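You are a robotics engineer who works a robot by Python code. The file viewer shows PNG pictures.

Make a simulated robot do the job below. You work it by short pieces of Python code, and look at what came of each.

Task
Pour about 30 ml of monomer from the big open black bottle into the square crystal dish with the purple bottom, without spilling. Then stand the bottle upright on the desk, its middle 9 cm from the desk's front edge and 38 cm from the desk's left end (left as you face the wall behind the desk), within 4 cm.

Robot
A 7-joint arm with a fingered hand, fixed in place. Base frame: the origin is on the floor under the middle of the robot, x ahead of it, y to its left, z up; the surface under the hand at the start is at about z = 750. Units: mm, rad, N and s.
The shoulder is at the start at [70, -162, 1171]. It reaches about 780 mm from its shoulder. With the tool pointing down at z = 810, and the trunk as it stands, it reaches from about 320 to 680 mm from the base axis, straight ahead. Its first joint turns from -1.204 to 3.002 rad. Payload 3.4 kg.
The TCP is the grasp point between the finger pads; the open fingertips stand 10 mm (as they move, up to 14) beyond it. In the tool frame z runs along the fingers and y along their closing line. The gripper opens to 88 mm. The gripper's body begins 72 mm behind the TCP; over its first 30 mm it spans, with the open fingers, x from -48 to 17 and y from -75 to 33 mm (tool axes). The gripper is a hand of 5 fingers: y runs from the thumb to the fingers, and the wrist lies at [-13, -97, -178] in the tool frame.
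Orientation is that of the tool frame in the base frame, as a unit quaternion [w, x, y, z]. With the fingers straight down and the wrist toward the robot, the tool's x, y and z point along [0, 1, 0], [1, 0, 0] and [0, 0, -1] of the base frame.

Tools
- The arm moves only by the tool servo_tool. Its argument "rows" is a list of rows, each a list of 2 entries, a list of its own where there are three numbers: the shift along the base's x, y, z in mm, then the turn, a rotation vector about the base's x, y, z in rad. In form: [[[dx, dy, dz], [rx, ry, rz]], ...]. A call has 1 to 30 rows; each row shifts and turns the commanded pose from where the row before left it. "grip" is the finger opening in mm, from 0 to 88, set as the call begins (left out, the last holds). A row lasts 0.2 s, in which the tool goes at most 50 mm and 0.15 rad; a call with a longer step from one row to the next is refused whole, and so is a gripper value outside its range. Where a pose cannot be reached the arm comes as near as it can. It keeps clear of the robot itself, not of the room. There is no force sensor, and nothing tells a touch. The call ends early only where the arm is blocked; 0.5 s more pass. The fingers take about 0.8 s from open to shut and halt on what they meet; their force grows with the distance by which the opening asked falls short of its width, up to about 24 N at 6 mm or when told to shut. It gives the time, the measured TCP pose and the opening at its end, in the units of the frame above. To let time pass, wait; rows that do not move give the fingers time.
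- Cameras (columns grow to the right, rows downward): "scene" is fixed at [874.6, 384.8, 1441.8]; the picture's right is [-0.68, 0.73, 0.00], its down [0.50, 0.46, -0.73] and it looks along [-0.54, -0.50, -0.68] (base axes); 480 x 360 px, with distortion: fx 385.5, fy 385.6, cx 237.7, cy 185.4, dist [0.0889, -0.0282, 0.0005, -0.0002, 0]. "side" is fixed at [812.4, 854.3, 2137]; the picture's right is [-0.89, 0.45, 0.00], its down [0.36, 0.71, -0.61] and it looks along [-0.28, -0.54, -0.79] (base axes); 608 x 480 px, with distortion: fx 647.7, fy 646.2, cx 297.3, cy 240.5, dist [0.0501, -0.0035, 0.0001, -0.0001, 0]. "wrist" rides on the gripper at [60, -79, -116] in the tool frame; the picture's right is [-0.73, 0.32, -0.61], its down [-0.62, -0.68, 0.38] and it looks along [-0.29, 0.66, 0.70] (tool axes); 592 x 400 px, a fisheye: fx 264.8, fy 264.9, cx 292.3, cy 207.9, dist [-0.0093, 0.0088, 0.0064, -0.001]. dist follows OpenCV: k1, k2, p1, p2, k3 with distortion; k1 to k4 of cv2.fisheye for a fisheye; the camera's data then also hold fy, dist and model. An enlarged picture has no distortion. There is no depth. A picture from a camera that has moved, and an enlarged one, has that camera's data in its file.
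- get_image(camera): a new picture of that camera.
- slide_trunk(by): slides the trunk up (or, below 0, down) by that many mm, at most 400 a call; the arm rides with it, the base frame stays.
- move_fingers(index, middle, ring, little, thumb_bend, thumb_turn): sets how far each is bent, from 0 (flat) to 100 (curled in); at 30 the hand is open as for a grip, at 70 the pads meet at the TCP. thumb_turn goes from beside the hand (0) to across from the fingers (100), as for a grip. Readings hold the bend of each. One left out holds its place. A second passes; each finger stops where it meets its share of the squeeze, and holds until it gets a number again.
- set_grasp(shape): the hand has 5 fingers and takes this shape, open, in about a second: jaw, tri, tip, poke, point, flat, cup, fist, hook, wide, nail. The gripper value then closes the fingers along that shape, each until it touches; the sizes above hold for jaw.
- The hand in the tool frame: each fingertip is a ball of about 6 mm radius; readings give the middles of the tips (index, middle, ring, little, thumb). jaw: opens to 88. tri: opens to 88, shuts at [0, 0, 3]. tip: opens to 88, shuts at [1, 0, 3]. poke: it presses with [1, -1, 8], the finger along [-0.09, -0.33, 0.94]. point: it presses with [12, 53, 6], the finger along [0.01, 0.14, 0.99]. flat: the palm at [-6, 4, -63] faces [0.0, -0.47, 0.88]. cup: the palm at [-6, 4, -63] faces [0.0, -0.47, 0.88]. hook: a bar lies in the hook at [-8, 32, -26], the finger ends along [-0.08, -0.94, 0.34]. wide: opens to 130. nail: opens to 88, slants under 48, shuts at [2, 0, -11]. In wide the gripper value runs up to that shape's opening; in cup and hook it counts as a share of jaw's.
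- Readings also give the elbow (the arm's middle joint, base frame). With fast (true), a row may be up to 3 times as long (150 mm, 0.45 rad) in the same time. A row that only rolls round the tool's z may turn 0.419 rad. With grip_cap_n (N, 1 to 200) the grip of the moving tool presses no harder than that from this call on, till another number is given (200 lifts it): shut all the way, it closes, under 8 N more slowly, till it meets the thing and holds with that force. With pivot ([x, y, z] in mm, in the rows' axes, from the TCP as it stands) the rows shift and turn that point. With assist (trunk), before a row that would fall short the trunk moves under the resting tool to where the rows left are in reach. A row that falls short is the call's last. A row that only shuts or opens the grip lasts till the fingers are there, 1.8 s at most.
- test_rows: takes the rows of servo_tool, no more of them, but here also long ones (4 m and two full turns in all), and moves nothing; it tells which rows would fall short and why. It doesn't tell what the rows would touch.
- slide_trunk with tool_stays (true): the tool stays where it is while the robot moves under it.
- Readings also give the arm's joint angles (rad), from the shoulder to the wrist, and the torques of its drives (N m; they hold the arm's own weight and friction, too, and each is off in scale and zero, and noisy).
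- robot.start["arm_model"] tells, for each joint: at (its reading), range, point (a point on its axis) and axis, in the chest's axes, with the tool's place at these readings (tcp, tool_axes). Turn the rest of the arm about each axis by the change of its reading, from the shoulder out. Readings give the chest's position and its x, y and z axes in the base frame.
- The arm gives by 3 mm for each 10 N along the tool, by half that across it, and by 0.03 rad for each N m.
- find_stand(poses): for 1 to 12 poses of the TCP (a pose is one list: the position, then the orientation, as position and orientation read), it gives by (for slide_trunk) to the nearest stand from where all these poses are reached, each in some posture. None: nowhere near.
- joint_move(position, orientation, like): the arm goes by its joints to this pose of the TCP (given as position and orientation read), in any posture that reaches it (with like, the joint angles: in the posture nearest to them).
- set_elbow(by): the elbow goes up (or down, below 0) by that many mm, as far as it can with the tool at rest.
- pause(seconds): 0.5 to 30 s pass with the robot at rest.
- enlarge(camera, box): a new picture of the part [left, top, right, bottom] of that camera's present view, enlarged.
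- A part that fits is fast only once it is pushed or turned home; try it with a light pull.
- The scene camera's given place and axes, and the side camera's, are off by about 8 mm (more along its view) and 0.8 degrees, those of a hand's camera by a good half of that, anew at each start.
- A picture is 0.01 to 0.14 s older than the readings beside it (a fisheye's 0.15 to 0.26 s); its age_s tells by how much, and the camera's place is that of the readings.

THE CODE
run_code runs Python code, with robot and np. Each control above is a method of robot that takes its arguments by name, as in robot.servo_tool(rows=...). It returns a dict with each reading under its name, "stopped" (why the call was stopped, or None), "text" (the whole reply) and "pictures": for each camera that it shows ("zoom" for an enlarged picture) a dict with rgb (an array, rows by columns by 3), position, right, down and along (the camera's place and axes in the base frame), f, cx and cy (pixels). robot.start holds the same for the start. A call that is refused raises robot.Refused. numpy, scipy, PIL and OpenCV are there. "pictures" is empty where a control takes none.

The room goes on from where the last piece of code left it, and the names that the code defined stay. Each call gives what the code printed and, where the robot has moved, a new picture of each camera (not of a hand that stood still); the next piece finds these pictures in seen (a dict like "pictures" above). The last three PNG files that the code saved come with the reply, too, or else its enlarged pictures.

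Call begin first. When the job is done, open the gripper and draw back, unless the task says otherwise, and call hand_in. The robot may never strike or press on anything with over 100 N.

Request:
begin()

```text
The code runs in /workdir/runs/start0.
time: 0.0
position: [499.8, -225.3, 1115.2]
orientation: [-0.001, 0.707, 0.707, 0.0]
finger_gap: 87.9
shape: jaw
bend: [30.0, 30.0, 30.0, 30.0, 30.0, 97.0]
fingertips: [[4.9, 49.3, 2.8], [-8.5, 50.2, 3.1], [-22.5, 49.8, -0.1], [-36.0, 48.0, -15.9], [0.3, -49.3, 1.4]]
joint angles: [1.89, 1.086, -1.524, 1.983, 1.333, -1.412, 0.911]
joint torques: [6.43, -1.41, 7.21, -0.59, -0.51, 0.22, 0.03]
elbow: [228.6, -423.8, 1226.3]
trunk travel left (down, up): [-658.0, 282.0]
chest position: [1.0, -1.4, 1170.9]
chest axes: [[1.0, 0.0002, -0.0006], [-0.0002, 1.0, 0.002], [0.0006, -0.002, 1.0]]
at 0 s; pictures: scene, wrist, side
```

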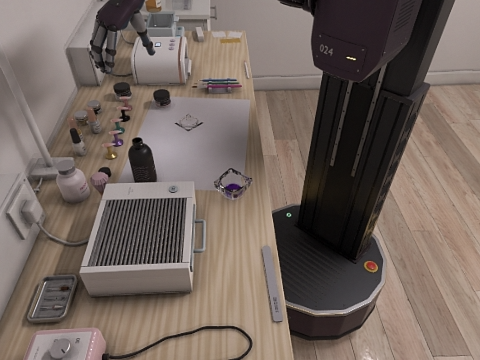

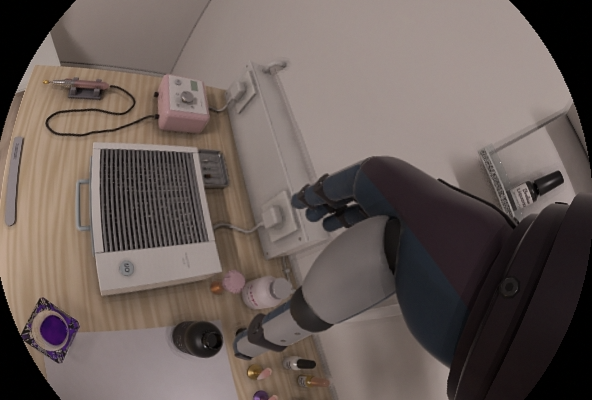

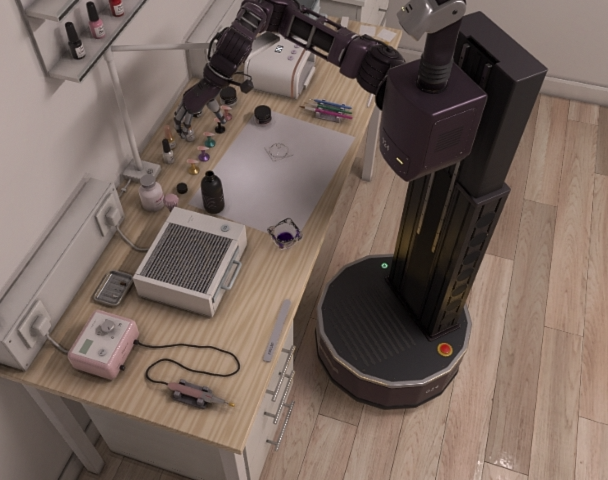

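```python
import cv2, json
from PIL import Image
print(robot.start.keys())
print(robot.start['arm_model'])
for k,v in robot.start['pictures'].items():
    print(k,{a:(b if a!='rgb' else b.shape) for a,b in v.items()})
z1=robot.enlarge(camera='scene',box=[100,115,200,200])
z2=robot.enlarge(camera='scene',box=[195,155,275,215])
z3=robot.enlarge(camera='side',box=[180,155,320,260])
print({a:(b if a!='rgb' else b.shape) for a,b in z1['pictures']['zoom'].items()})
print(z1['text'])
```

```text
dict_keys(['stopped', 'text', 'time', 'position', 'orientation', 'finger_gap', 'shape', 'bend', 'fingertips', 'joint angles', 'joint torques', 'elbow', 'trunk travel left (down, up)', 'chest position', 'chest axes', 'pictures', 'arm_model'])
{'at': [1.88949, 1.08629, -1.52315, 1.98234, 1.33273, -1.41197, 0.91159], 'range': [[-1.15192, 2.96706], [-0.40143, 2.56563], [-2.56563, 2.56563], [0.03491, 2.51327], [-2.86234, 2.86234], [-1.41372, 1.41372], [-3.00197, 3.00197]], 'point': [[69.3, -92.8, 0.2], [69.3, -159.3, 0.4], [110.3, -241.3, 14.1], [229.4, -419.3, 55.3], [298.7, -371.9, 82.5], [401.4, -233.2, 124.3], [434.5, -233.4, 80.4]], 'axis': [[0.0, -1.0, 0.002], [0.314, -0.0019, -0.9494], [0.4423, -0.8846, 0.148], [-0.3536, -0.0203, 0.9352], [0.5784, 0.7809, 0.2356], [0.631, -0.6114, 0.4775], [0.602, -0.0024, -0.7985]], 'slides': [False, False, False, False, False, False, False], 'tcp': [498.3, -221.2, -53.5], 'tool_axes': [[0.0003, 1.0, -0.0028], [1.0, -0.0003, 0.0002], [0.0002, -0.0028, -1.0]]}
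scene {'position': array([ 874.6,  384.8, 1441.8]), 'right': array([-0.6813,  0.732 ,  0.    ]), 'down': array([ 0.4966,  0.4622, -0.7347]), 'along': array([-0.5378, -0.5005, -0.6784]), 'f': 385.5, 'cx': 237.7, 'cy': 185.4, 'fy': 385.6, 'dist': array([ 0.0889, -0.0282,  0.0005, -0.0002,  0.    ]), 'model': 'radial', 'age_s': 0.094, 'rgb': (360, 480, 3)}
wrist {'position': array([ 421.7, -166.9, 1233.7]), 'right': array([ 0.3241, -0.7263,  0.6062]), 'down': array([-0.6809, -0.6239, -0.3836]), 'along': array([ 0.6568, -0.2885, -0.6967]), 'f': 264.8, 'cx': 292.3, 'cy': 207.9, 'fy': 264.9, 'dist': array([-0.0093,  0.0088,  0.0064, -0.001 ]), 'model': 'fisheye', 'age_s': 0.241, 'rgb': (400, 592, 3)}
side {'position': array([ 812.4,  854.3, 2137. ]), 'right': array([-0.8911,  0.4538,  0.    ]), 'down': array([ 0.3597,  0.7062, -0.6098]), 'along': array([-0.2768, -0.5434, -0.7925]), 'f': 647.7, 'cx': 297.3, 'cy': 240.5, 'fy': 646.2, 'dist': array([ 0.0501, -0.0035,  0.0001, -0.0001,  0.    ]), 'model': 'radial', 'age_s': 0.084, 'rgb': (480, 608, 3)}
{'position': array([ 874.6,  384.8, 1441.8]), 'right': array([-0.6813,  0.732 ,  0.    ]), 'down': array([ 0.4966,  0.4622, -0.7347]), 'along': array([-0.5378, -0.5005, -0.6784]), 'f': 1631.6, 'cx': 607.7, 'cy': 296.7, 'age_s': 0.094, 'rgb': (358, 480, 3)}
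4.23 times; it has an f, cx and cy of its own
at 0 s; pictures: 002_zoom.png, 003_zoom.png, 004_zoom.png
```

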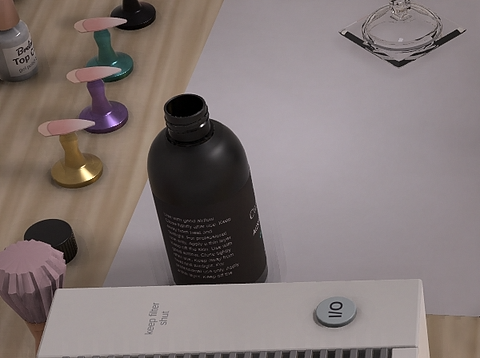

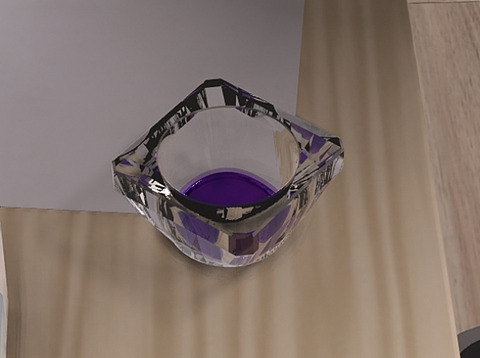

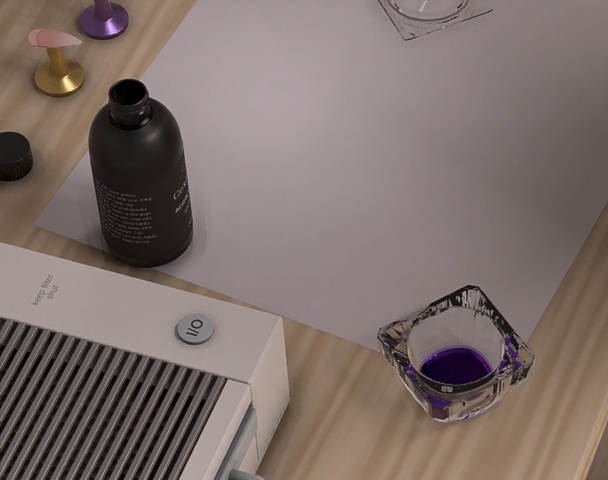

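```python
from scipy.spatial.transform import Rotation as Rot
from scipy.optimize import least_squares
np.set_printoptions(precision=3,suppress=True,linewidth=150)
def ray(c,u,v):
    f=c['f'];fy=c.get('fy',f)
    m=c.get('model')
    K=np.array([[f,0,c['cx']],[0,fy,c['cy']],[0,0,1.]])
    if m=='radial':
        x,y=cv2.undistortPoints(np.array([[[u,v]]],float),K,np.array(c['dist'],float))[0,0]
        d=np.array([x,y,1.])
    elif m=='fisheye':
        x=(u-c['cx'])/f;y=(v-c['cy'])/fy;r=np.hypot(x,y);k=c['dist'];t=r
        for i in range(20):
            t=r/(1+k[0]*t**2+k[1]*t**4+k[2]*t**6+k[3]*t**8)
        d=np.array([np.sin(t)*x/max(r,1e-9),np.sin(t)*y/max(r,1e-9),np.cos(t)])
    else:
        d=np.array([(u-c['cx'])/f,(v-c['cy'])/fy,1.])
    w=d[0]*np.array(c['right'])+d[1]*np.array(c['down'])+d[2]*np.array(c['along'])
    return np.array(c['position'],float),w/np.linalg.norm(w)
def proj(c,P):
    P=np.atleast_2d(np.array(P,float))-c['position']
    X=P@c['right'];Y=P@c['down'];Z=P@c['along']
    f=c['f'];fy=c.get('fy',f);m=c.get('model')
    if m=='fisheye':
        r=np.hypot(X,Y);t=np.arctan2(r,Z);k=c['dist']
        td=t*(1+k[0]*t**2+k[1]*t**4+k[2]*t**6+k[3]*t**8)
        x=td*X/r;y=td*Y/r
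    else:
        x=X/Z;y=Y/Z
        if m=='radial':
            k1,k2,p1,p2,k3=c['dist'];r2=x*x+y*y;s=1+k1*r2+k2*r2**2+k3*r2**3
            x,y=x*s+2*p1*x*y+p2*(r2+2*x*x),y*s+p1*(r2+2*y*y)+2*p2*x*y
    return np.stack([f*x+c['cx'],fy*y+c['cy']],1)
def onz(c,u,v,z=750):
    o,d=ray(c,u,v);return o+d*(z-o[2])/d[2]
def tri(*obs):
    A=np.zeros((3,3));b=np.zeros(3);rs=[]
    for c,u,v in obs:
        o,d=ray(c,u,v);M=np.eye(3)-np.outer(d,d);A+=M;b+=M@o;rs.append((o,M))
    p=np.linalg.solve(A,b)
    return p,np.array([np.linalg.norm(M@(p-o)) for o,M in rs])
def Z(cam,box): return robot.enlarge(camera=cam,box=box)['pictures']['zoom']
S0=robot.start['pictures']
Z1,Z2,Z3=[z['pictures']['zoom'] for z in (z1,z2,z3)]
print('mouth',tri((Z1,186,106),(Z3,129,93)), tri((Z1,186,106),(Z3,129,93),(S0['wrist'],208,340)))
print('io',tri((Z1,336,311),(Z3,195,328),(S0['wrist'],127,268)))
print('dish top',tri((Z2,228,156),(Z3,456,344)))
print('mat corner',onz(Z3,33,225))
for n,(u,v) in dict(fl=(244,449),bl=(0,376),fr=(405,30)).items(): print(n,onz(S0['side'],u,v))
for (u,v) in [(293,359),(245,32)]: print(onz(S0['scene'],u,v))
Z4=Z('side',[150,370,310,480]);Z5=Z('wrist',[0,240,260,400]);Z6=Z('side',[0,290,160,420])
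```

```text
mouth (array([ 481.365, -308.772,  887.127]), array([1.973, 1.973])) (array([ 479.953, -292.839,  894.432]), array([10.957,  6.091, 16.792]))
io (array([ 504.018, -148.359,  846.239]), array([ 7.008,  4.141, 11.107]))
dish top (array([ 358.152, -110.342,  794.111]), array([1.667, 1.667]))
mat corner [ 544.521 -353.005  750.   ]
fl [688.227 357.513 750.   ]
bl [1116.886  -55.815  750.   ]
fr [-447.198 -770.129  750.   ]
[588.899 251.686 750.   ]
[-449.063 -801.671  750.   ]
at 0 s; pictures: 005_zoom.png, 006_zoom.png, 007_zoom.png
```

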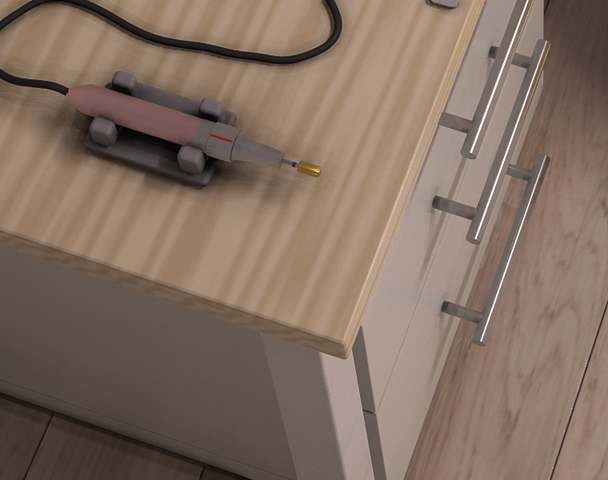

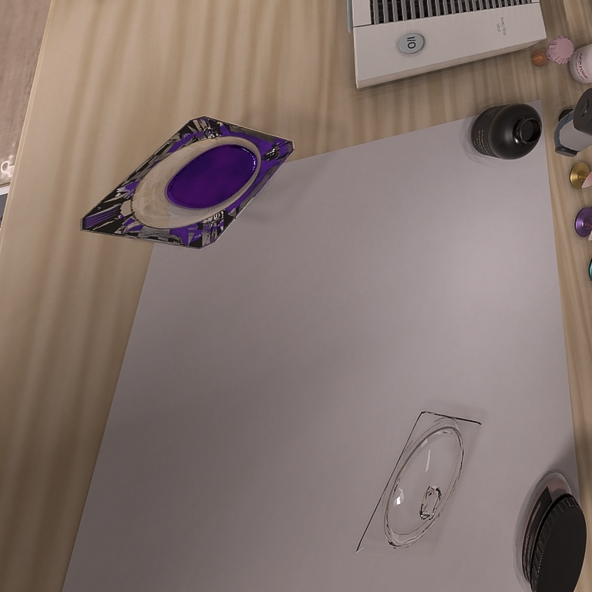

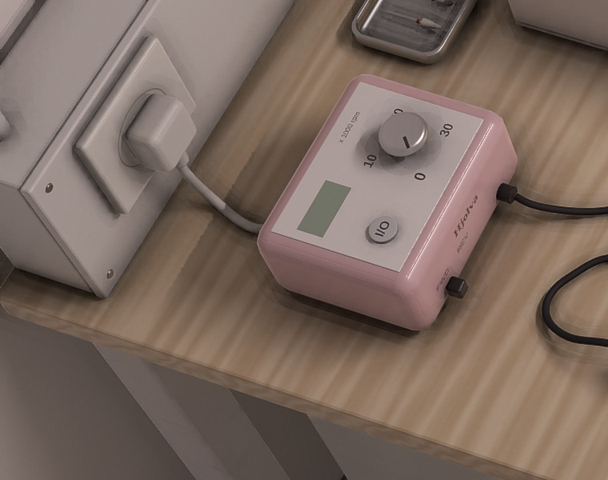

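```python
AM=robot.start['arm_model']
q0=np.array(AM['at']);PT=np.array(AM['point']);AX=np.array(AM['axis']);AX/=np.linalg.norm(AX,axis=1)[:,None];RG=np.array(AM['range'])
T0p=np.array(AM['tcp']);T0R=Rot.from_matrix(np.array(AM['tool_axes']).T).as_matrix()
def fk(q,chest=np.array([1,-1.4,1170.9])):
    R=np.eye(3);t=np.zeros(3);pts=[]
    for i in range(7):
        pts.append(R@PT[i]+t)
        Ri=Rot.from_rotvec(AX[i]*(q[i]-q0[i])).as_matrix()
        t=R@(PT[i]-Ri@PT[i])+t;R=R@Ri
    return R@T0p+t+chest,R@T0R,np.array(pts)+chest
def q2R(q): return Rot.from_quat([q[1],q[2],q[3],q[0]]).as_matrix()
def R2q(R):
    q=Rot.from_matrix(R).as_quat();return [float(q[3]),float(q[0]),float(q[1]),float(q[2])]
print(fk(q0))
FL=np.array([688.,357.,0]);EU=np.array([-1,-1,0])/2**.5;EV=np.array([1,-1,0])/2**.5;EZ=np.array([0,0,1.])
def D2B(u,v,z): return FL+u*EU+v*EV+z*EZ
def B2D(p): p=np.array(p)-FL;return np.array([p@EU,p@EV,p[2]])
def topmap(c,z=750,u0=0,u1=1200,v0=-100,v1=650,s=1.0):
    U,V=np.meshgrid(np.arange(u0,u1,s),np.arange(v1,v0,-s))
    P=FL+U.reshape(-1,1)*EU+V.reshape(-1,1)*EV+z*EZ
    px=proj(c,P).astype(np.float32).reshape(U.shape+(2,))
    im=cv2.remap(c['rgb'],px[...,0],px[...,1],cv2.INTER_CUBIC).copy()
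    for u in range(int(np.ceil(u0/100))*100,u1,100):
        cv2.line(im,(int((u-u0)/s),0),(int((u-u0)/s),im.shape[0]),(0,255,0),1);cv2.putText(im,str(u),(int((u-u0)/s)+2,12),0,0.4,(255,255,0))
    for v in range(int(np.ceil(v0/100))*100,v1,100):
        cv2.line(im,(0,int((v1-v)/s)),(im.shape[1],int((v1-v)/s)),(0,255,0),1);cv2.putText(im,str(v),(2,int((v1-v)/s)-2),0,0.4,(255,255,0))
    return im
for k in S0: Image.fromarray(topmap(S0[k],u0=-50)).save(f'top_{k}.png')
```

```text
(array([ 499.3, -222.6, 1117.4]), array([[ 0.   ,  1.   ,  0.   ],
       [ 1.   , -0.   , -0.003],
       [-0.003,  0.   , -1.   ]]), array([[  70.3,  -94.2, 1171.1],
       [  70.3, -160.7, 1171.3],
       [ 111.3, -242.7, 1185. ],
       [ 230.4, -420.7, 1226.2],
       [ 299.7, -373.3, 1253.4],
       [ 402.4, -234.6, 1295.2],
       [ 435.5, -234.8, 1251.3]]))
at 0 s; pictures: top_scene.png, top_wrist.png, top_side.png
```

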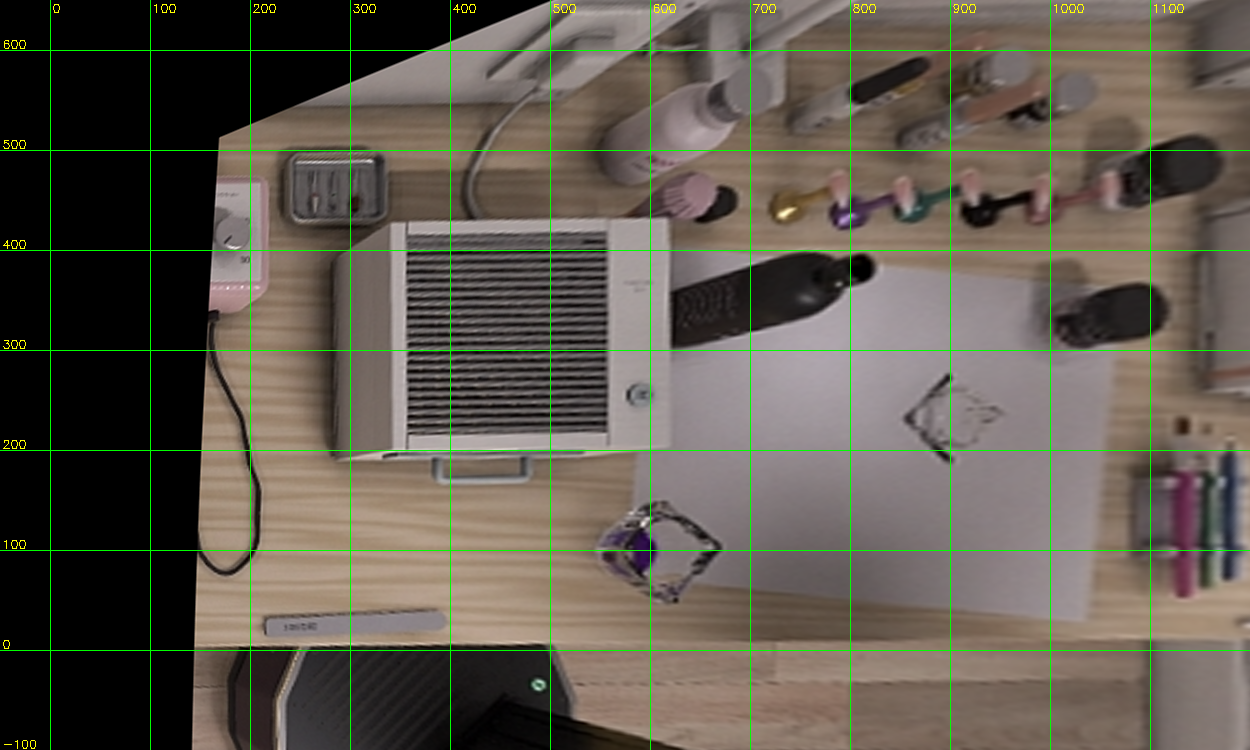

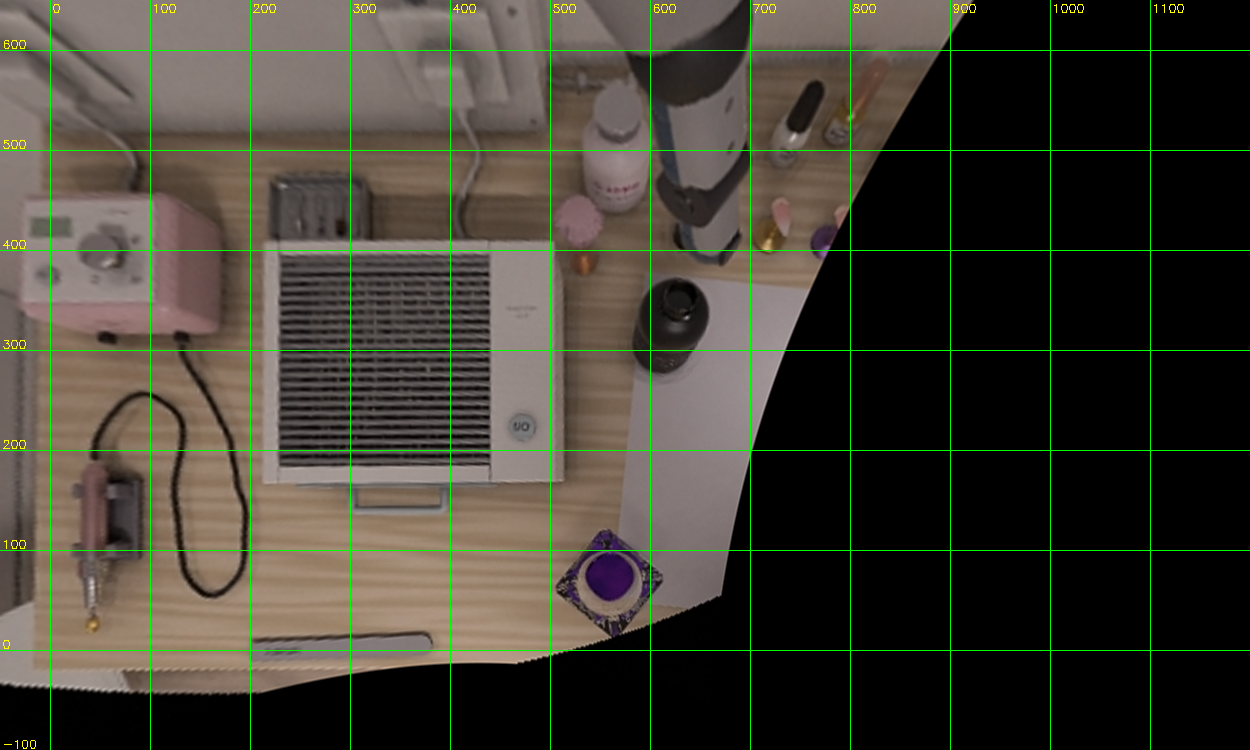

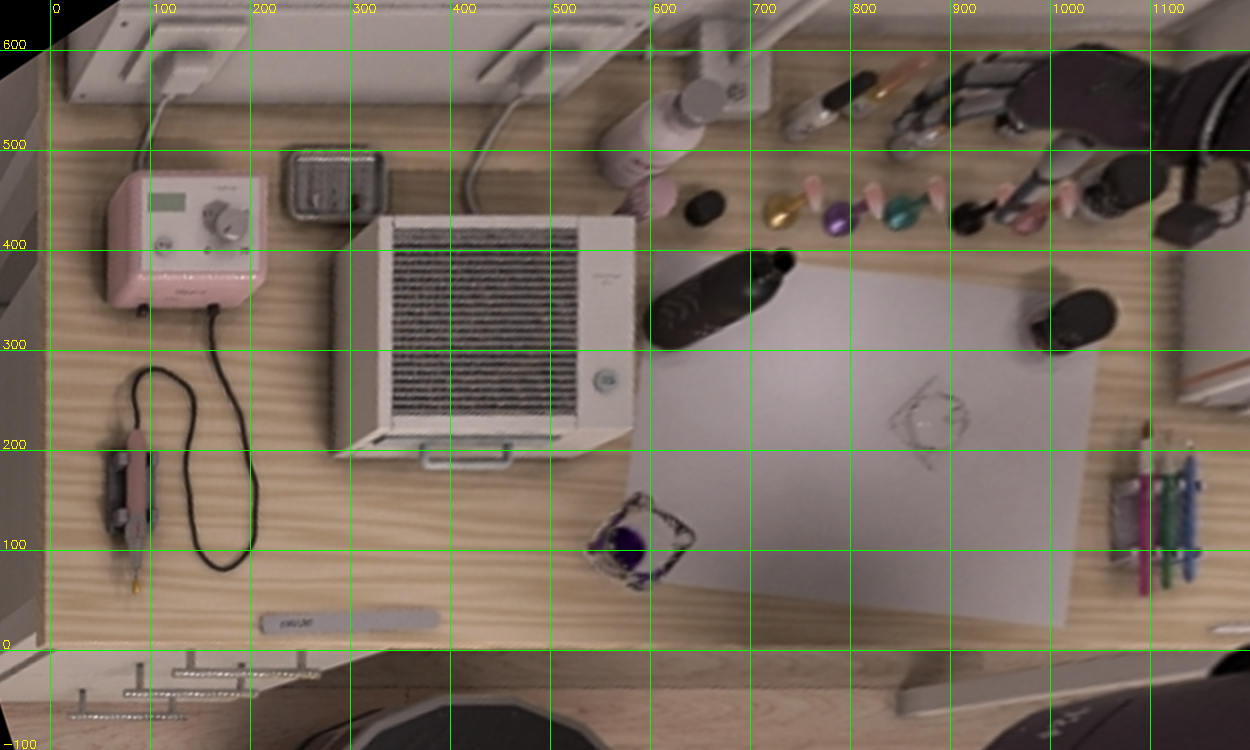

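```python
Za=Z('side',[80,0,320,190]);Zb=Z('scene',[0,0,240,180]);Zc=Z('side',[280,0,560,220])
```

```text
at 0 s; pictures: 008_zoom.png, 009_zoom.png, 010_zoom.png
```

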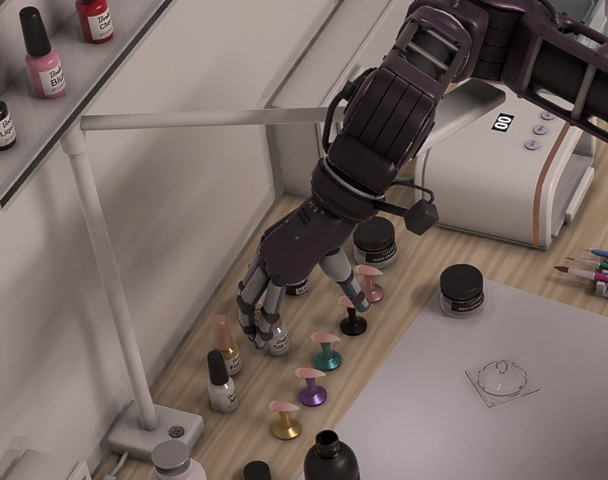

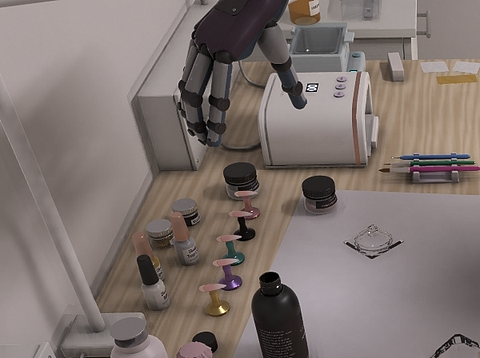

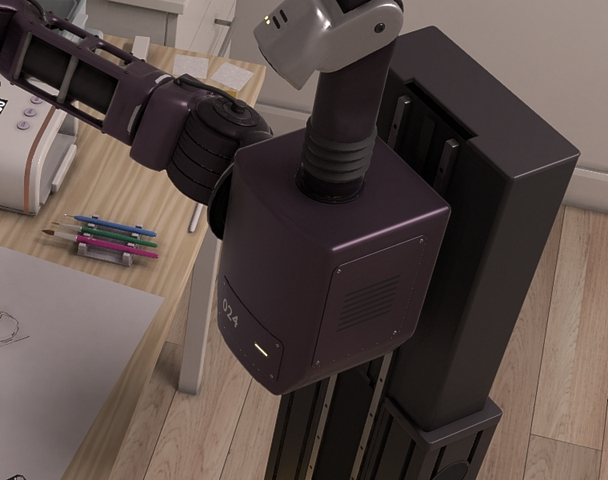

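```python
o,d1=ray(Zb,95,315);_,d2=ray(Zb,0,100);n=np.cross(d1,d2)
for (u,v) in [(75,135),(150,425)]:
    os_,ds=ray(Za,u,v);t=((o-os_)@n)/(ds@n);print('post',B2D(os_+t*ds))
for (u,v) in [(340,115),(480,80),(503,100),(420,150)]:
    print((u,v),[ (B2D(onz(Za,u,v,z)).round(),proj(S0['scene'],onz(Za,u,v,z))[0].round()) for z in (1100,1200,1300,1400)])
print([B2D(p).round() for p in fk(q0)[2]],B2D(fk(q0)[0]))
Zd=Z('wrist',[300,250,592,400])
```

```text
post [ 741.122  626.292 1107.016]
post [672.861 580.463 767.341]
(340, 115) [(array([ 864.,  388., 1100.]), array([111.,  10.])), (array([ 738.,  325., 1200.]), array([118., -20.])), (array([ 613.,  262., 1300.]), array([130., -65.])), (array([ 487.,  199., 1400.]), array([ 148., -141.]))]
(480, 80) [(array([ 966.,  270., 1100.]), array([163.,  -3.])), (array([ 830.,  219., 1200.]), array([174., -32.])), (array([ 695.,  167., 1300.]), array([190., -75.])), (array([ 559.,  116., 1400.]), array([ 216., -145.]))]
(503, 100) [(array([ 940.,  236., 1100.]), array([176.,  -0.])), (array([ 807.,  187., 1200.]), array([188., -29.])), (array([ 674.,  139., 1300.]), array([206., -73.])), (array([ 541.,   91., 1400.]), array([ 235., -144.]))]
(420, 150) [(array([ 835.,  288., 1100.]), array([150.,  15.])), (array([ 712.,  235., 1200.]), array([161., -16.])), (array([ 589.,  182., 1300.]), array([178., -61.])), (array([ 466.,  129., 1400.]), array([ 205., -139.]))]
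[array([ 756., -118., 1171.]), array([ 803.,  -71., 1171.]), array([ 832.,   16., 1185.]), array([ 873.,  226., 1226.]), array([ 791.,  242., 1253.]), array([ 620.,  216., 1295.]), array([ 597.,  240., 1251.])] [ 543.27   276.408 1117.4  ]
at 0 s; pictures: 011_zoom.png
```

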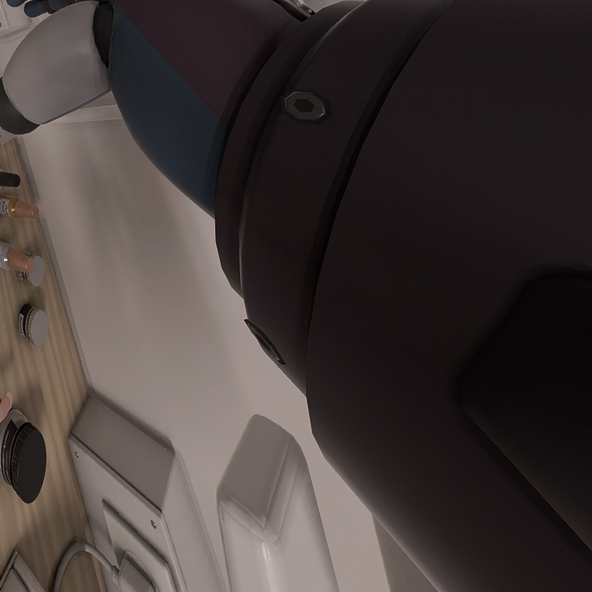

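```python
Ze=Z('side',[200,10,300,90]);Zf=Z('scene',[90,0,250,60]);Zg=Z('wrist',[330,300,560,400])
print({a:(b if a!='rgb' else b.shape) for a,b in Zd.items()})
for (u,v) in [(260,420),(260,540),(220,490),(300,450)]:
    print([B2D(onz(Zd,u,v,z)).round() for z in (1100,1150,1200)])
```

```text
{'position': array([ 421.7, -166.9, 1233.7]), 'right': array([ 0.324, -0.726,  0.606]), 'down': array([-0.681, -0.624, -0.384]), 'along': array([ 0.657, -0.288, -0.697]), 'f': 279.9, 'cx': -8.4, 'cy': -8.4, 'age_s': 0.241, 'rgb': (592, 592, 3)}
[array([ 830.,  433., 1100.]), array([ 728.,  339., 1150.]), array([ 627.,  245., 1200.])]
[array([ 839.,  383., 1100.]), array([ 734.,  308., 1150.]), array([ 629.,  233., 1200.])]
[array([ 803.,  364., 1100.]), array([ 711.,  296., 1150.]), array([ 620.,  228., 1200.])]
[array([ 877.,  471., 1100.]), array([ 758.,  363., 1150.]), array([ 639.,  255., 1200.])]
at 0 s; pictures: 012_zoom.png, 013_zoom.png, 014_zoom.png
```

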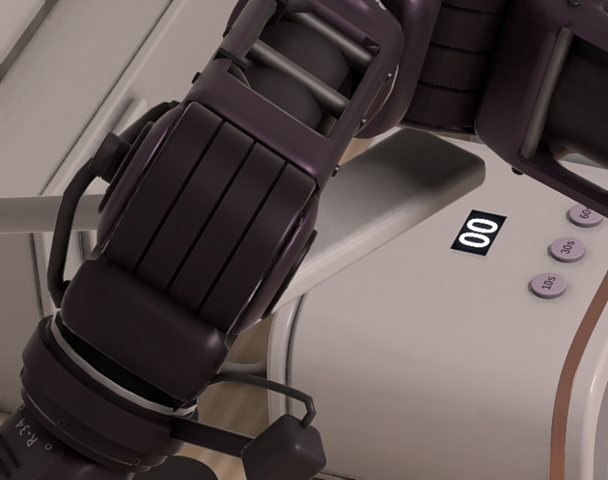

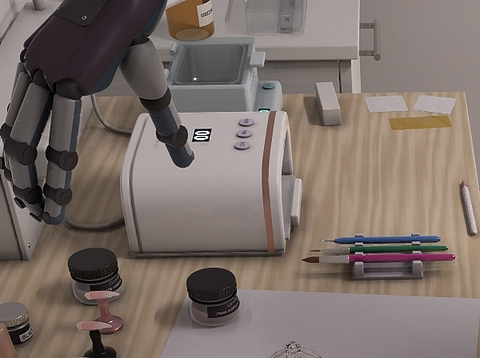

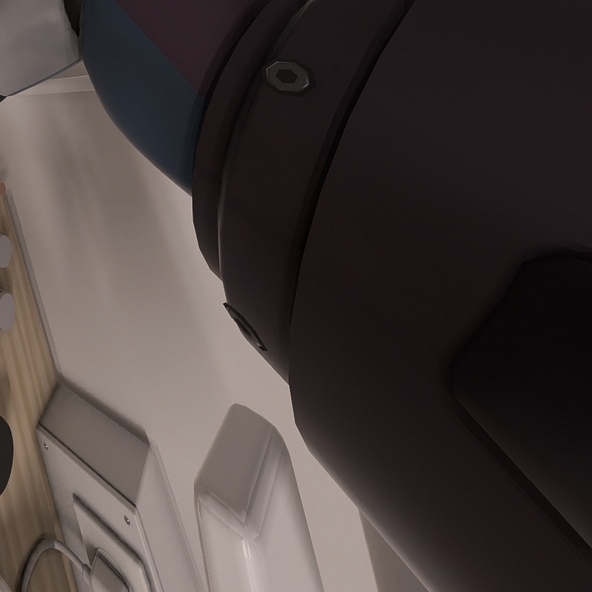

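```python
last=robot.start
def st(r,verbose=True):
    global last
    last=r
    if verbose:
        print('t',r['time'],'stopped',r['stopped'],'pos',r['position'],'desk',B2D(r['position']).round(1),'gap',r['finger_gap'],'\n  q',r['joint angles'],'elbow(desk)',B2D(r['elbow']).round(),'chest z',r['chest position'][2])
    return r
def cur(): return np.array(last['position'],float),q2R(last['orientation'])
def mkrows(p0,R0,p1,R1,dl=25,da=0.1):
    rv=Rot.from_matrix(R1@R0.T).as_rotvec();dp=np.array(p1)-p0
    n=int(max(1,np.ceil(np.linalg.norm(dp)/dl),np.ceil(np.linalg.norm(rv)/da)))
    return [[(dp/n).tolist(),(rv/n).tolist()] for i in range(n)]
r=st(robot.slide_trunk(by=100))
print(r['text'])
p,R=cur()
t=robot.test_rows(rows=mkrows(p,R,p-EV*120,R));print(t)
```

```text
t 1.7 stopped None pos [499.9, -226.9, 1216.6] desk [ 545.9  279.9 1216.6] gap 87.9 
  q [1.883, 1.086, -1.517, 1.983, 1.332, -1.414, 0.911] elbow(desk) [ 875.  224. 1325.] chest z 1272.6
time: 1.7
position: [499.9, -226.9, 1216.6]
orientation: [-0.001, 0.707, 0.707, 0.0]
finger_gap: 87.9
shape: jaw
bend: [30.0, 30.0, 30.0, 30.0, 30.0, 97.0]
fingertips: [[4.9, 49.3, 2.8], [-8.5, 50.2, 3.1], [-22.5, 49.8, -0.1], [-36.0, 48.0, -15.9], [0.3, -49.3, 1.4]]
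joint angles: [1.883, 1.086, -1.517, 1.983, 1.332, -1.414, 0.911]
joint torques: [6.8, -1.65, 7.62, -0.81, -0.37, 0.16, -0.01]
elbow: [227.6, -420.6, 1325.3]
trunk travel left (down, up): [-758.0, 182.0]
chest position: [0.4, -1.8, 1272.6]
chest axes: [[1.0, 0.0, -0.0007], [0.0, 1.0, 0.0022], [0.0007, -0.0022, 1.0]]
{'stopped': None, 'text': 'every row is in reach\nfingertips at the last pose, as now bent (base frame): [[463.0, -135.0, 1215.0], [464.0, -149.0, 1214.0], [464.0, -163.0, 1217.0], [462.0, -176.0, 1233.0], [364.0, -139.0, 1216.0]]', 'every row is in reach': '', 'fingertips at the last pose, as now bent (base frame)': [[463.0, -135.0, 1215.0], [464.0, -149.0, 1214.0], [464.0, -163.0, 1217.0], [462.0, -176.0, 1233.0], [364.0, -139.0, 1216.0]], 'pictures': {}}
at 2 s; pictures: scene, wrist, side
```

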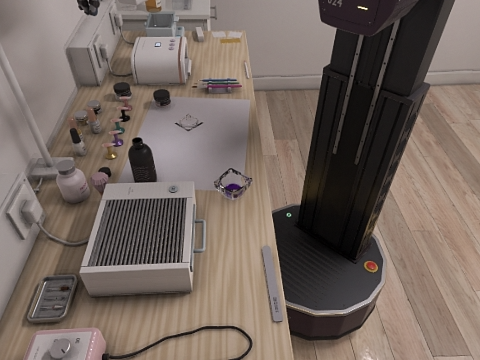

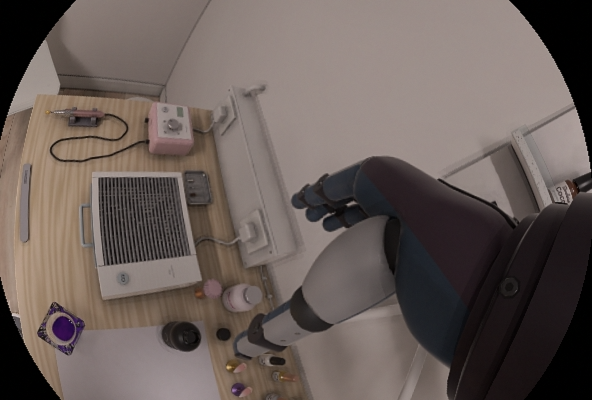

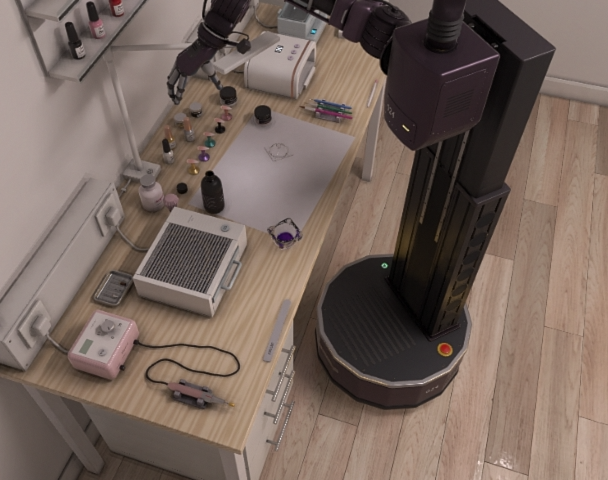

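```python
def Rside(psi,pitch=0):
    psi=np.radians(psi)
    z=np.array([np.cos(psi),np.sin(psi),0]);x=EZ.copy();y=np.cross(z,x)
    return np.stack([x,y,z],1)
def ik(p,R,cz,qi,w=0.02):
    ch=np.array([1,-1.4,cz])
    def f(q):
        pp,RR,_=fk(q,ch)
        return np.r_[(pp-p)/100,Rot.from_matrix(RR@R.T).as_rotvec()*2,w*(q-qi)]
    s=least_squares(f,np.clip(qi,RG[:,0]+.011,RG[:,1]-.011),bounds=(RG[:,0]+.01,RG[:,1]-.01))
    pp,RR,pts=fk(s.x,ch)
    return s.x,np.linalg.norm(pp-p)+200*np.linalg.norm(Rot.from_matrix(RR@R.T).as_rotvec()),pts
rng=np.random.default_rng(0)
def sols(p,R,cz,n=14):
    out=[]
    for i in range(n):
        qi=np.array([rng.uniform(-1,1.5),rng.uniform(0,1.5),rng.uniform(-1.5,1),1.6,rng.uniform(-2,2),0,rng.uniform(-2,2)])
        q,e,pts=ik(p,R,cz,qi,0.005)
        if e<2: out.append((q,pts))
    out.sort(key=lambda a:a[1][3][2])
    return out
def show(name,p,R,cz,n=10):
    print(name)
    for q,pts in sols(p,R,cz,n): print('   ',q.round(2),'elb',B2D(pts[3]).round(),'wr',B2D(pts[5]).round())
HA=np.array([0,.602,.7985])
for cz in (1100,1170):
    print('=====',cz)
    show('grasp',D2B(614,315,825),Rside(35),cz)
    R=Rside(45);Rp=Rot.from_rotvec(-R@HA*np.radians(85)).as_matrix()@R
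    show('pour',D2B(563+50,90+55,835),Rp,cz)
    show('place',D2B(380,88,825),Rside(30),cz)
```

```text
===== 1100
grasp
    [-0.22  0.18  0.42  1.86  1.38 -0.35  0.47] elb [877. -52. 800.] wr [772. 189. 812.]
    [-0.3   0.41  0.21  1.86  1.07 -0.06  0.96] elb [934. -18. 824.] wr [772. 189. 812.]
    [-0.3   0.43  0.2   1.86  0.95 -0.05  1.09] elb [937. -16. 826.] wr [772. 189. 812.]
    [-0.31  0.46  0.18  1.86  0.25 -0.03  1.81] elb [942. -11. 830.] wr [772. 189. 812.]
    [-0.31  0.47  0.17  1.86 -0.33 -0.03  2.4 ] elb [945.  -8. 832.] wr [772. 189. 812.]
    [-0.31  0.48  0.16  1.86 -0.44 -0.03  2.51] elb [946.  -7. 832.] wr [772. 189. 812.]
    [-0.31  0.48  0.16  1.86 -0.56 -0.04  2.63] elb [947.  -7. 833.] wr [772. 189. 812.]
    [-0.33  0.63  0.03  1.86  1.78  0.19  0.4 ] elb [969.  21. 855.] wr [772. 189. 812.]
    [-0.21  1.02 -0.43  1.86 -1.32 -0.65 -2.48] elb [992. 104. 928.] wr [772. 189. 812.]
    [ 0.1   1.2  -0.91  1.86  1.9   0.9   0.77] elb [979. 149. 969.] wr [772. 189. 812.]
pour
    [-0.61 -0.14  0.36  2.41 -1.87  0.54  2.11] elb [ 889. -201.  832.] wr [782.  37. 863.]
    [-0.68  0.13  0.2   2.41  1.01 -0.24 -0.68] elb [ 957. -159.  846.] wr [782.  37. 864.]
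    [-0.69  0.19  0.16  2.41  0.83 -0.19 -0.48] elb [ 970. -147.  850.] wr [782.  37. 864.]
    [-0.7   0.2   0.15  2.41  0.78 -0.18 -0.42] elb [ 972. -144.  851.] wr [782.  37. 864.]
    [-0.71  0.35  0.07  2.41 -0.3  -0.13  0.7 ] elb [ 998. -113.  863.] wr [782.  36. 863.]
    [-0.32  1.16 -0.77  2.41  1.83  1.01 -1.15] elb [1015.  107.  961.] wr [782.  37. 864.]
    [-0.28  1.18 -0.83  2.41  1.83  1.04 -1.14] elb [1013.  112.  964.] wr [782.  37. 864.]
    [ 0.63  1.26 -1.88  2.41  1.86  1.38 -1.04] elb [959. 177. 998.] wr [782.  37. 864.]
place
    [-0.13 -0.11 -0.56  1.81 -1.5  -0.66  2.85] elb [ 781. -115.  794.] wr [527. -52. 812.]
    [-0.13 -0.11 -0.56  1.81  1.64  0.66 -0.29] elb [ 781. -117.  794.] wr [527. -52. 812.]
    [-0.16 -0.16 -0.51  1.81 -1.54 -0.6   2.85] elb [ 777. -131.  797.] wr [527. -52. 812.]
    [-0.23 -0.3  -0.38  1.81 -1.67 -0.41  2.86] elb [ 761. -171.  810.] wr [527. -52. 812.]
    [-0.23 -0.3  -0.37  1.81  1.47  0.41 -0.28] elb [ 760. -172.  810.] wr [527. -52. 812.]
    [-0.24 -0.32 -0.36  1.81 -1.69 -0.39  2.86] elb [ 759. -175.  811.] wr [527. -52. 812.]
    [-0.27 -0.39 -0.29  1.81  1.35  0.3  -0.23] elb [ 748. -193.  820.] wr [527. -52. 812.]
===== 1170
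grasp
    [-0.1  -0.    0.59  1.58  1.75 -0.56 -0.14] elb [820. -65. 861.] wr [772. 189. 812.]
    [-0.14  0.06  0.51  1.58  1.86 -0.48 -0.18] elb [840. -60. 862.] wr [772. 189. 812.]
    [-0.14  0.06  0.51  1.58  1.86 -0.48 -0.18] elb [840. -60. 862.] wr [772. 189. 812.]
    [-0.22  0.25  0.28  1.58 -0.77  0.27  2.62] elb [890. -38. 874.] wr [772. 189. 812.]
    [-0.24  0.34  0.18  1.58 -0.3   0.22  2.24] elb [910. -24. 883.] wr [772. 189. 812.]
    [-0.26  0.53 -0.03  1.58  0.77  0.27  1.33] elb [941.  10. 905.] wr [772. 189. 812.]
    [-0.2   0.77 -0.35  1.58  1.35  0.52  0.97] elb [963.  62. 941.] wr [772. 189. 812.]
    [-0.19  0.78 -0.37  1.58  1.37  0.54  0.97] elb [964.  66. 943.] wr [772. 189. 812.]
    [-0.01  0.97 -0.77  1.58  1.61  0.8   0.93] elb [962. 115. 979.] wr [772. 189. 812.]
    [ 0.58  1.08 -1.66  1.58 -1.25 -1.17 -2.13] elb [ 922.  178. 1028.] wr [772. 189. 812.]
pour
    [-0.65  0.02  0.22  2.14 -1.24  0.32  1.47] elb [ 927. -178.  907.] wr [782.  36. 863.]
    [-0.67  0.16  0.12  2.14 -0.84  0.17  1.12] elb [ 959. -151.  914.] wr [782.  36. 863.]
    [-0.68  0.2   0.09  2.14 -0.63  0.14  0.92] elb [ 966. -144.  916.] wr [782.  36. 863.]
    [-0.68  0.22  0.07  2.14 -0.44  0.13  0.75] elb [ 970. -139.  918.] wr [782.  36. 863.]
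    [-0.68  0.33 -0.01  2.14  0.58  0.14 -0.23] elb [ 988. -114.  925.] wr [782.  37. 864.]
    [-0.63  0.66 -0.28  2.14  1.41  0.48 -0.93] elb [1020.  -27.  953.] wr [782.  37. 864.]
    [-0.59  0.75 -0.37  2.14  1.47  0.59 -0.96] elb [1022.   -2.  962.] wr [782.  37. 864.]
    [-0.25  1.04 -0.9   2.14  1.64  1.   -0.97] elb [1002.   91.  996.] wr [782.  37. 864.]
    [-0.05  1.1  -1.16  2.14  1.68  1.13 -0.95] elb [ 987.  118. 1006.] wr [782.  37. 864.]
    [ 0.26  1.13 -1.54  2.14 -1.4  -1.29  2.21] elb [ 962.  148. 1019.] wr [782.  37. 863.]
place
    [-0.05 -0.01 -0.67  1.53  1.46  0.79  0.11] elb [783. -80. 861.] wr [527. -52. 812.]
    [ 0.03  0.08 -0.81  1.53  1.59  0.93  0.1 ] elb [785. -48. 861.] wr [527. -52. 812.]
    [-0.12 -0.11 -0.52  1.53 -1.85 -0.65 -2.99] elb [ 777. -113.  864.] wr [527. -52. 812.]
    [ 0.25  0.22 -1.17  1.53 -1.3  -1.24 -2.99] elb [771.  22. 876.] wr [527. -52. 812.]
    [-0.2  -0.29 -0.31  1.53  0.94  0.45  0.33] elb [ 757. -160.  877.] wr [527. -52. 812.]
    [-0.22 -0.39 -0.19  1.53 -2.52 -0.37 -2.58] elb [ 742. -182.  887.] wr [527. -52. 812.]
    [-0.23 -0.39 -0.19  1.53  0.62  0.37  0.56] elb [ 742. -182.  887.] wr [527. -52. 812.]
    [-0.23 -0.39 -0.19  1.53  0.62  0.37  0.56] elb [ 742. -182.  887.] wr [527. -52. 812.]
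    [-0.23 -0.39 -0.19  1.53  0.62  0.37  0.56] elb [ 742. -182.  887.] wr [527. -52. 812.]
at 2 s; pictures: none, as the robot has not moved
```

```python
V={}  # name -> (cam kind, picture, tool pose)
def grab(name,cam,box):
    z=Z(cam,box);V[name]=(cam,z,cur());return z
for n,z in dict(Z1=Z1,Z2=Z2,Zb=Zb,Zf=Zf).items(): V[n]=('scene',z,None)
for n,z in dict(Z3=Z3,Z4=Z4,Z6=Z6,Za=Za).items(): V[n]=('side',z,None)
V['Z5']=('wrist',Z5,(np.array(robot.start['position']),q2R(robot.start['orientation'])))
grab('A1','wrist',[35,240,245,390]);grab('A2','wrist',[15,85,205,250]);grab('A3','side',[195,90,365,215])
for n in ('A1','A2'): print({a:(b if a!='rgb' else b.shape) for a,b in V[n][1].items()})
```

```text
{'position': array([ 422.2, -166.3, 1332.9]), 'right': array([ 0.326, -0.727,  0.605]), 'down': array([-0.682, -0.624, -0.382]), 'along': array([ 0.655, -0.288, -0.699]), 'f': 292.9, 'cx': 628.0, 'cy': -36.3, 'age_s': 0.221, 'rgb': (592, 592, 3)}
{'position': array([ 422.2, -166.3, 1332.9]), 'right': array([ 0.326, -0.727,  0.605]), 'down': array([-0.682, -0.624, -0.382]), 'along': array([ 0.655, -0.288, -0.699]), 'f': 245.9, 'cx': 527.3, 'cy': 527.3, 'age_s': 0.221, 'rgb': (592, 592, 3)}
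at 2 s; pictures: 018_zoom.png, 019_zoom.png, 020_zoom.png
```

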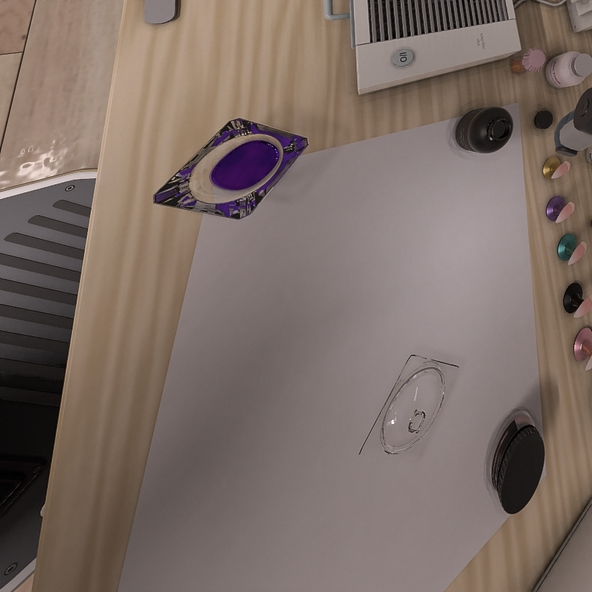

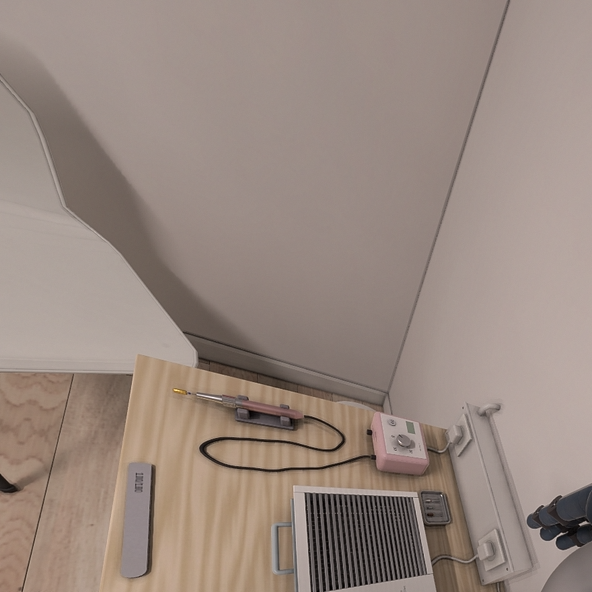

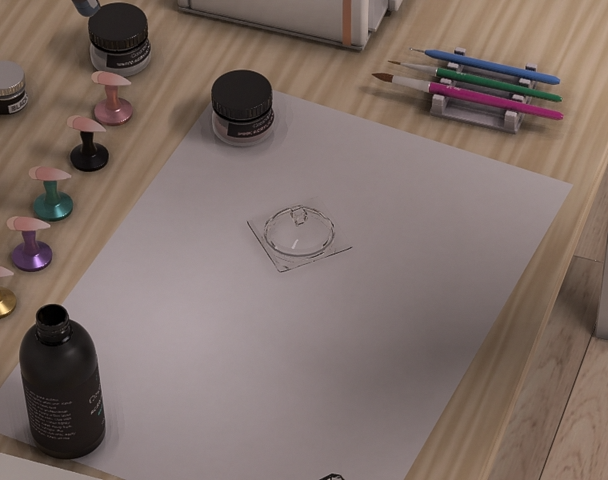

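```python
qa=np.array(last['joint angles'])
qb,e,pts=ik(D2B(600,200,1110),Rside(40),1420,np.array([-0.2,0.77,-0.35,1.58,1.35,0.52,0.97]));print(qb,e)
for s in np.linspace(0,1,11):
    p,R,pts=fk(qa+(qb-qa)*s,np.array([1,-1.4,1420]))
    print(round(s,1),'tcp',B2D(p).round(),'wr',B2D(pts[5]).round(),'elb',B2D(pts[3]).round(),'x',R[:,0].round(2),'z',R[:,2].round(2))
```

```text
[-0.458  0.725 -0.316  1.985  1.526  0.547  0.578] 0.0661045733517335
0.0 tcp [ 543.  276. 1366.] wr [ 620.  216. 1544.] elb [ 873.  227. 1474.] x [-0.  1. -0.] z [-0. -0. -1.]
0.1 tcp [ 499.  241. 1323.] wr [ 601.  220. 1496.] elb [ 857.  234. 1440.] x [-0.16  0.97  0.17] z [-0.04  0.17 -0.99]
0.2 tcp [ 464.  202. 1287.] wr [ 589.  220. 1446.] elb [ 847.  236. 1400.] x [-0.26  0.89  0.37] z [-0.08  0.36 -0.93]
0.3 tcp [ 440.  165. 1262.] wr [ 584.  216. 1395.] elb [ 844.  230. 1358.] x [-0.3   0.77  0.56] z [-0.12  0.55 -0.83]
0.4 tcp [ 425.  137. 1245.] wr [ 587.  209. 1343.] elb [ 848.  218. 1315.] x [-0.3   0.62  0.72] z [-0.14  0.72 -0.68]
0.5 tcp [ 419.  122. 1232.] wr [ 597.  198. 1292.] elb [ 859.  197. 1274.] x [-0.26  0.46  0.85] z [-0.1   0.86 -0.49]
0.6 tcp [ 424.  121. 1220.] wr [ 616.  183. 1243.] elb [ 878.  170. 1239.] x [-0.2   0.3   0.93] z [-0.    0.95 -0.3 ]
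0.7 tcp [ 442.  135. 1201.] wr [ 643.  165. 1198.] elb [ 903.  136. 1212.] x [-0.15  0.16  0.98] z [ 0.16  0.98 -0.14]
0.8 tcp [ 476.  157. 1176.] wr [ 677.  143. 1157.] elb [ 933.   97. 1194.] x [-0.09  0.06  0.99] z [ 0.36  0.93 -0.02]
0.9 tcp [ 528.  181. 1144.] wr [ 720.  117. 1123.] elb [ 966.   56. 1189.] x [-0.05  0.01  1.  ] z [0.57 0.82 0.02]
1.0 tcp [ 600.  200. 1110.] wr [ 769.   88. 1097.] elb [1000.   13. 1196.] x [-0. -0.  1.] z [0.77 0.64 0.  ]
at 2 s; pictures: none, as the robot has not moved
```

```python
r=st(robot.slide_trunk(by=160))
def followq(qa,qb,s0,s1,n):
    ch=np.array(last['chest position'])
    rows=[];p,R=cur()
    for s in np.linspace(s0,s1,n+1)[1:]:
        p1,R1,_=fk(qa+(qb-qa)*s,ch);rows+=mkrows(p,R,p1,R1,30,0.1);p,R=p1,R1
    return rows
rows=followq(qa,qb,0,0.5,10);print(len(rows),robot.test_rows(rows=rows)['text'])
r=st(robot.servo_tool(rows=rows))
```

```text
t 4.2 stopped None pos [499.5, -226.5, 1375.4] desk [ 545.9  279.3 1375.4] gap 87.9 
  q [1.892, 1.084, -1.52, 1.979, 1.337, -1.415, 0.911] elbow(desk) [ 870.  228. 1485.] chest z 1429.5
20 every row is in reach
fingertips at the last pose, as now bent (base frame): [[523.0, -10.0, 1255.0], [527.0, -15.0, 1243.0], [531.0, -24.0, 1233.0], [534.0, -44.0, 1229.0], [429.0, -34.0, 1234.0]]
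t 9.3 stopped None pos [477.8, -23.5, 1243.7] desk [ 417.7  120.4 1243.7] gap 87.9 
  q [1.11, 0.991, -1.449, 1.991, 1.323, -0.15, 1.0] elbow(desk) [ 855.  226. 1349.] chest z 1432.2
at 9 s; pictures: scene, wrist, side
```

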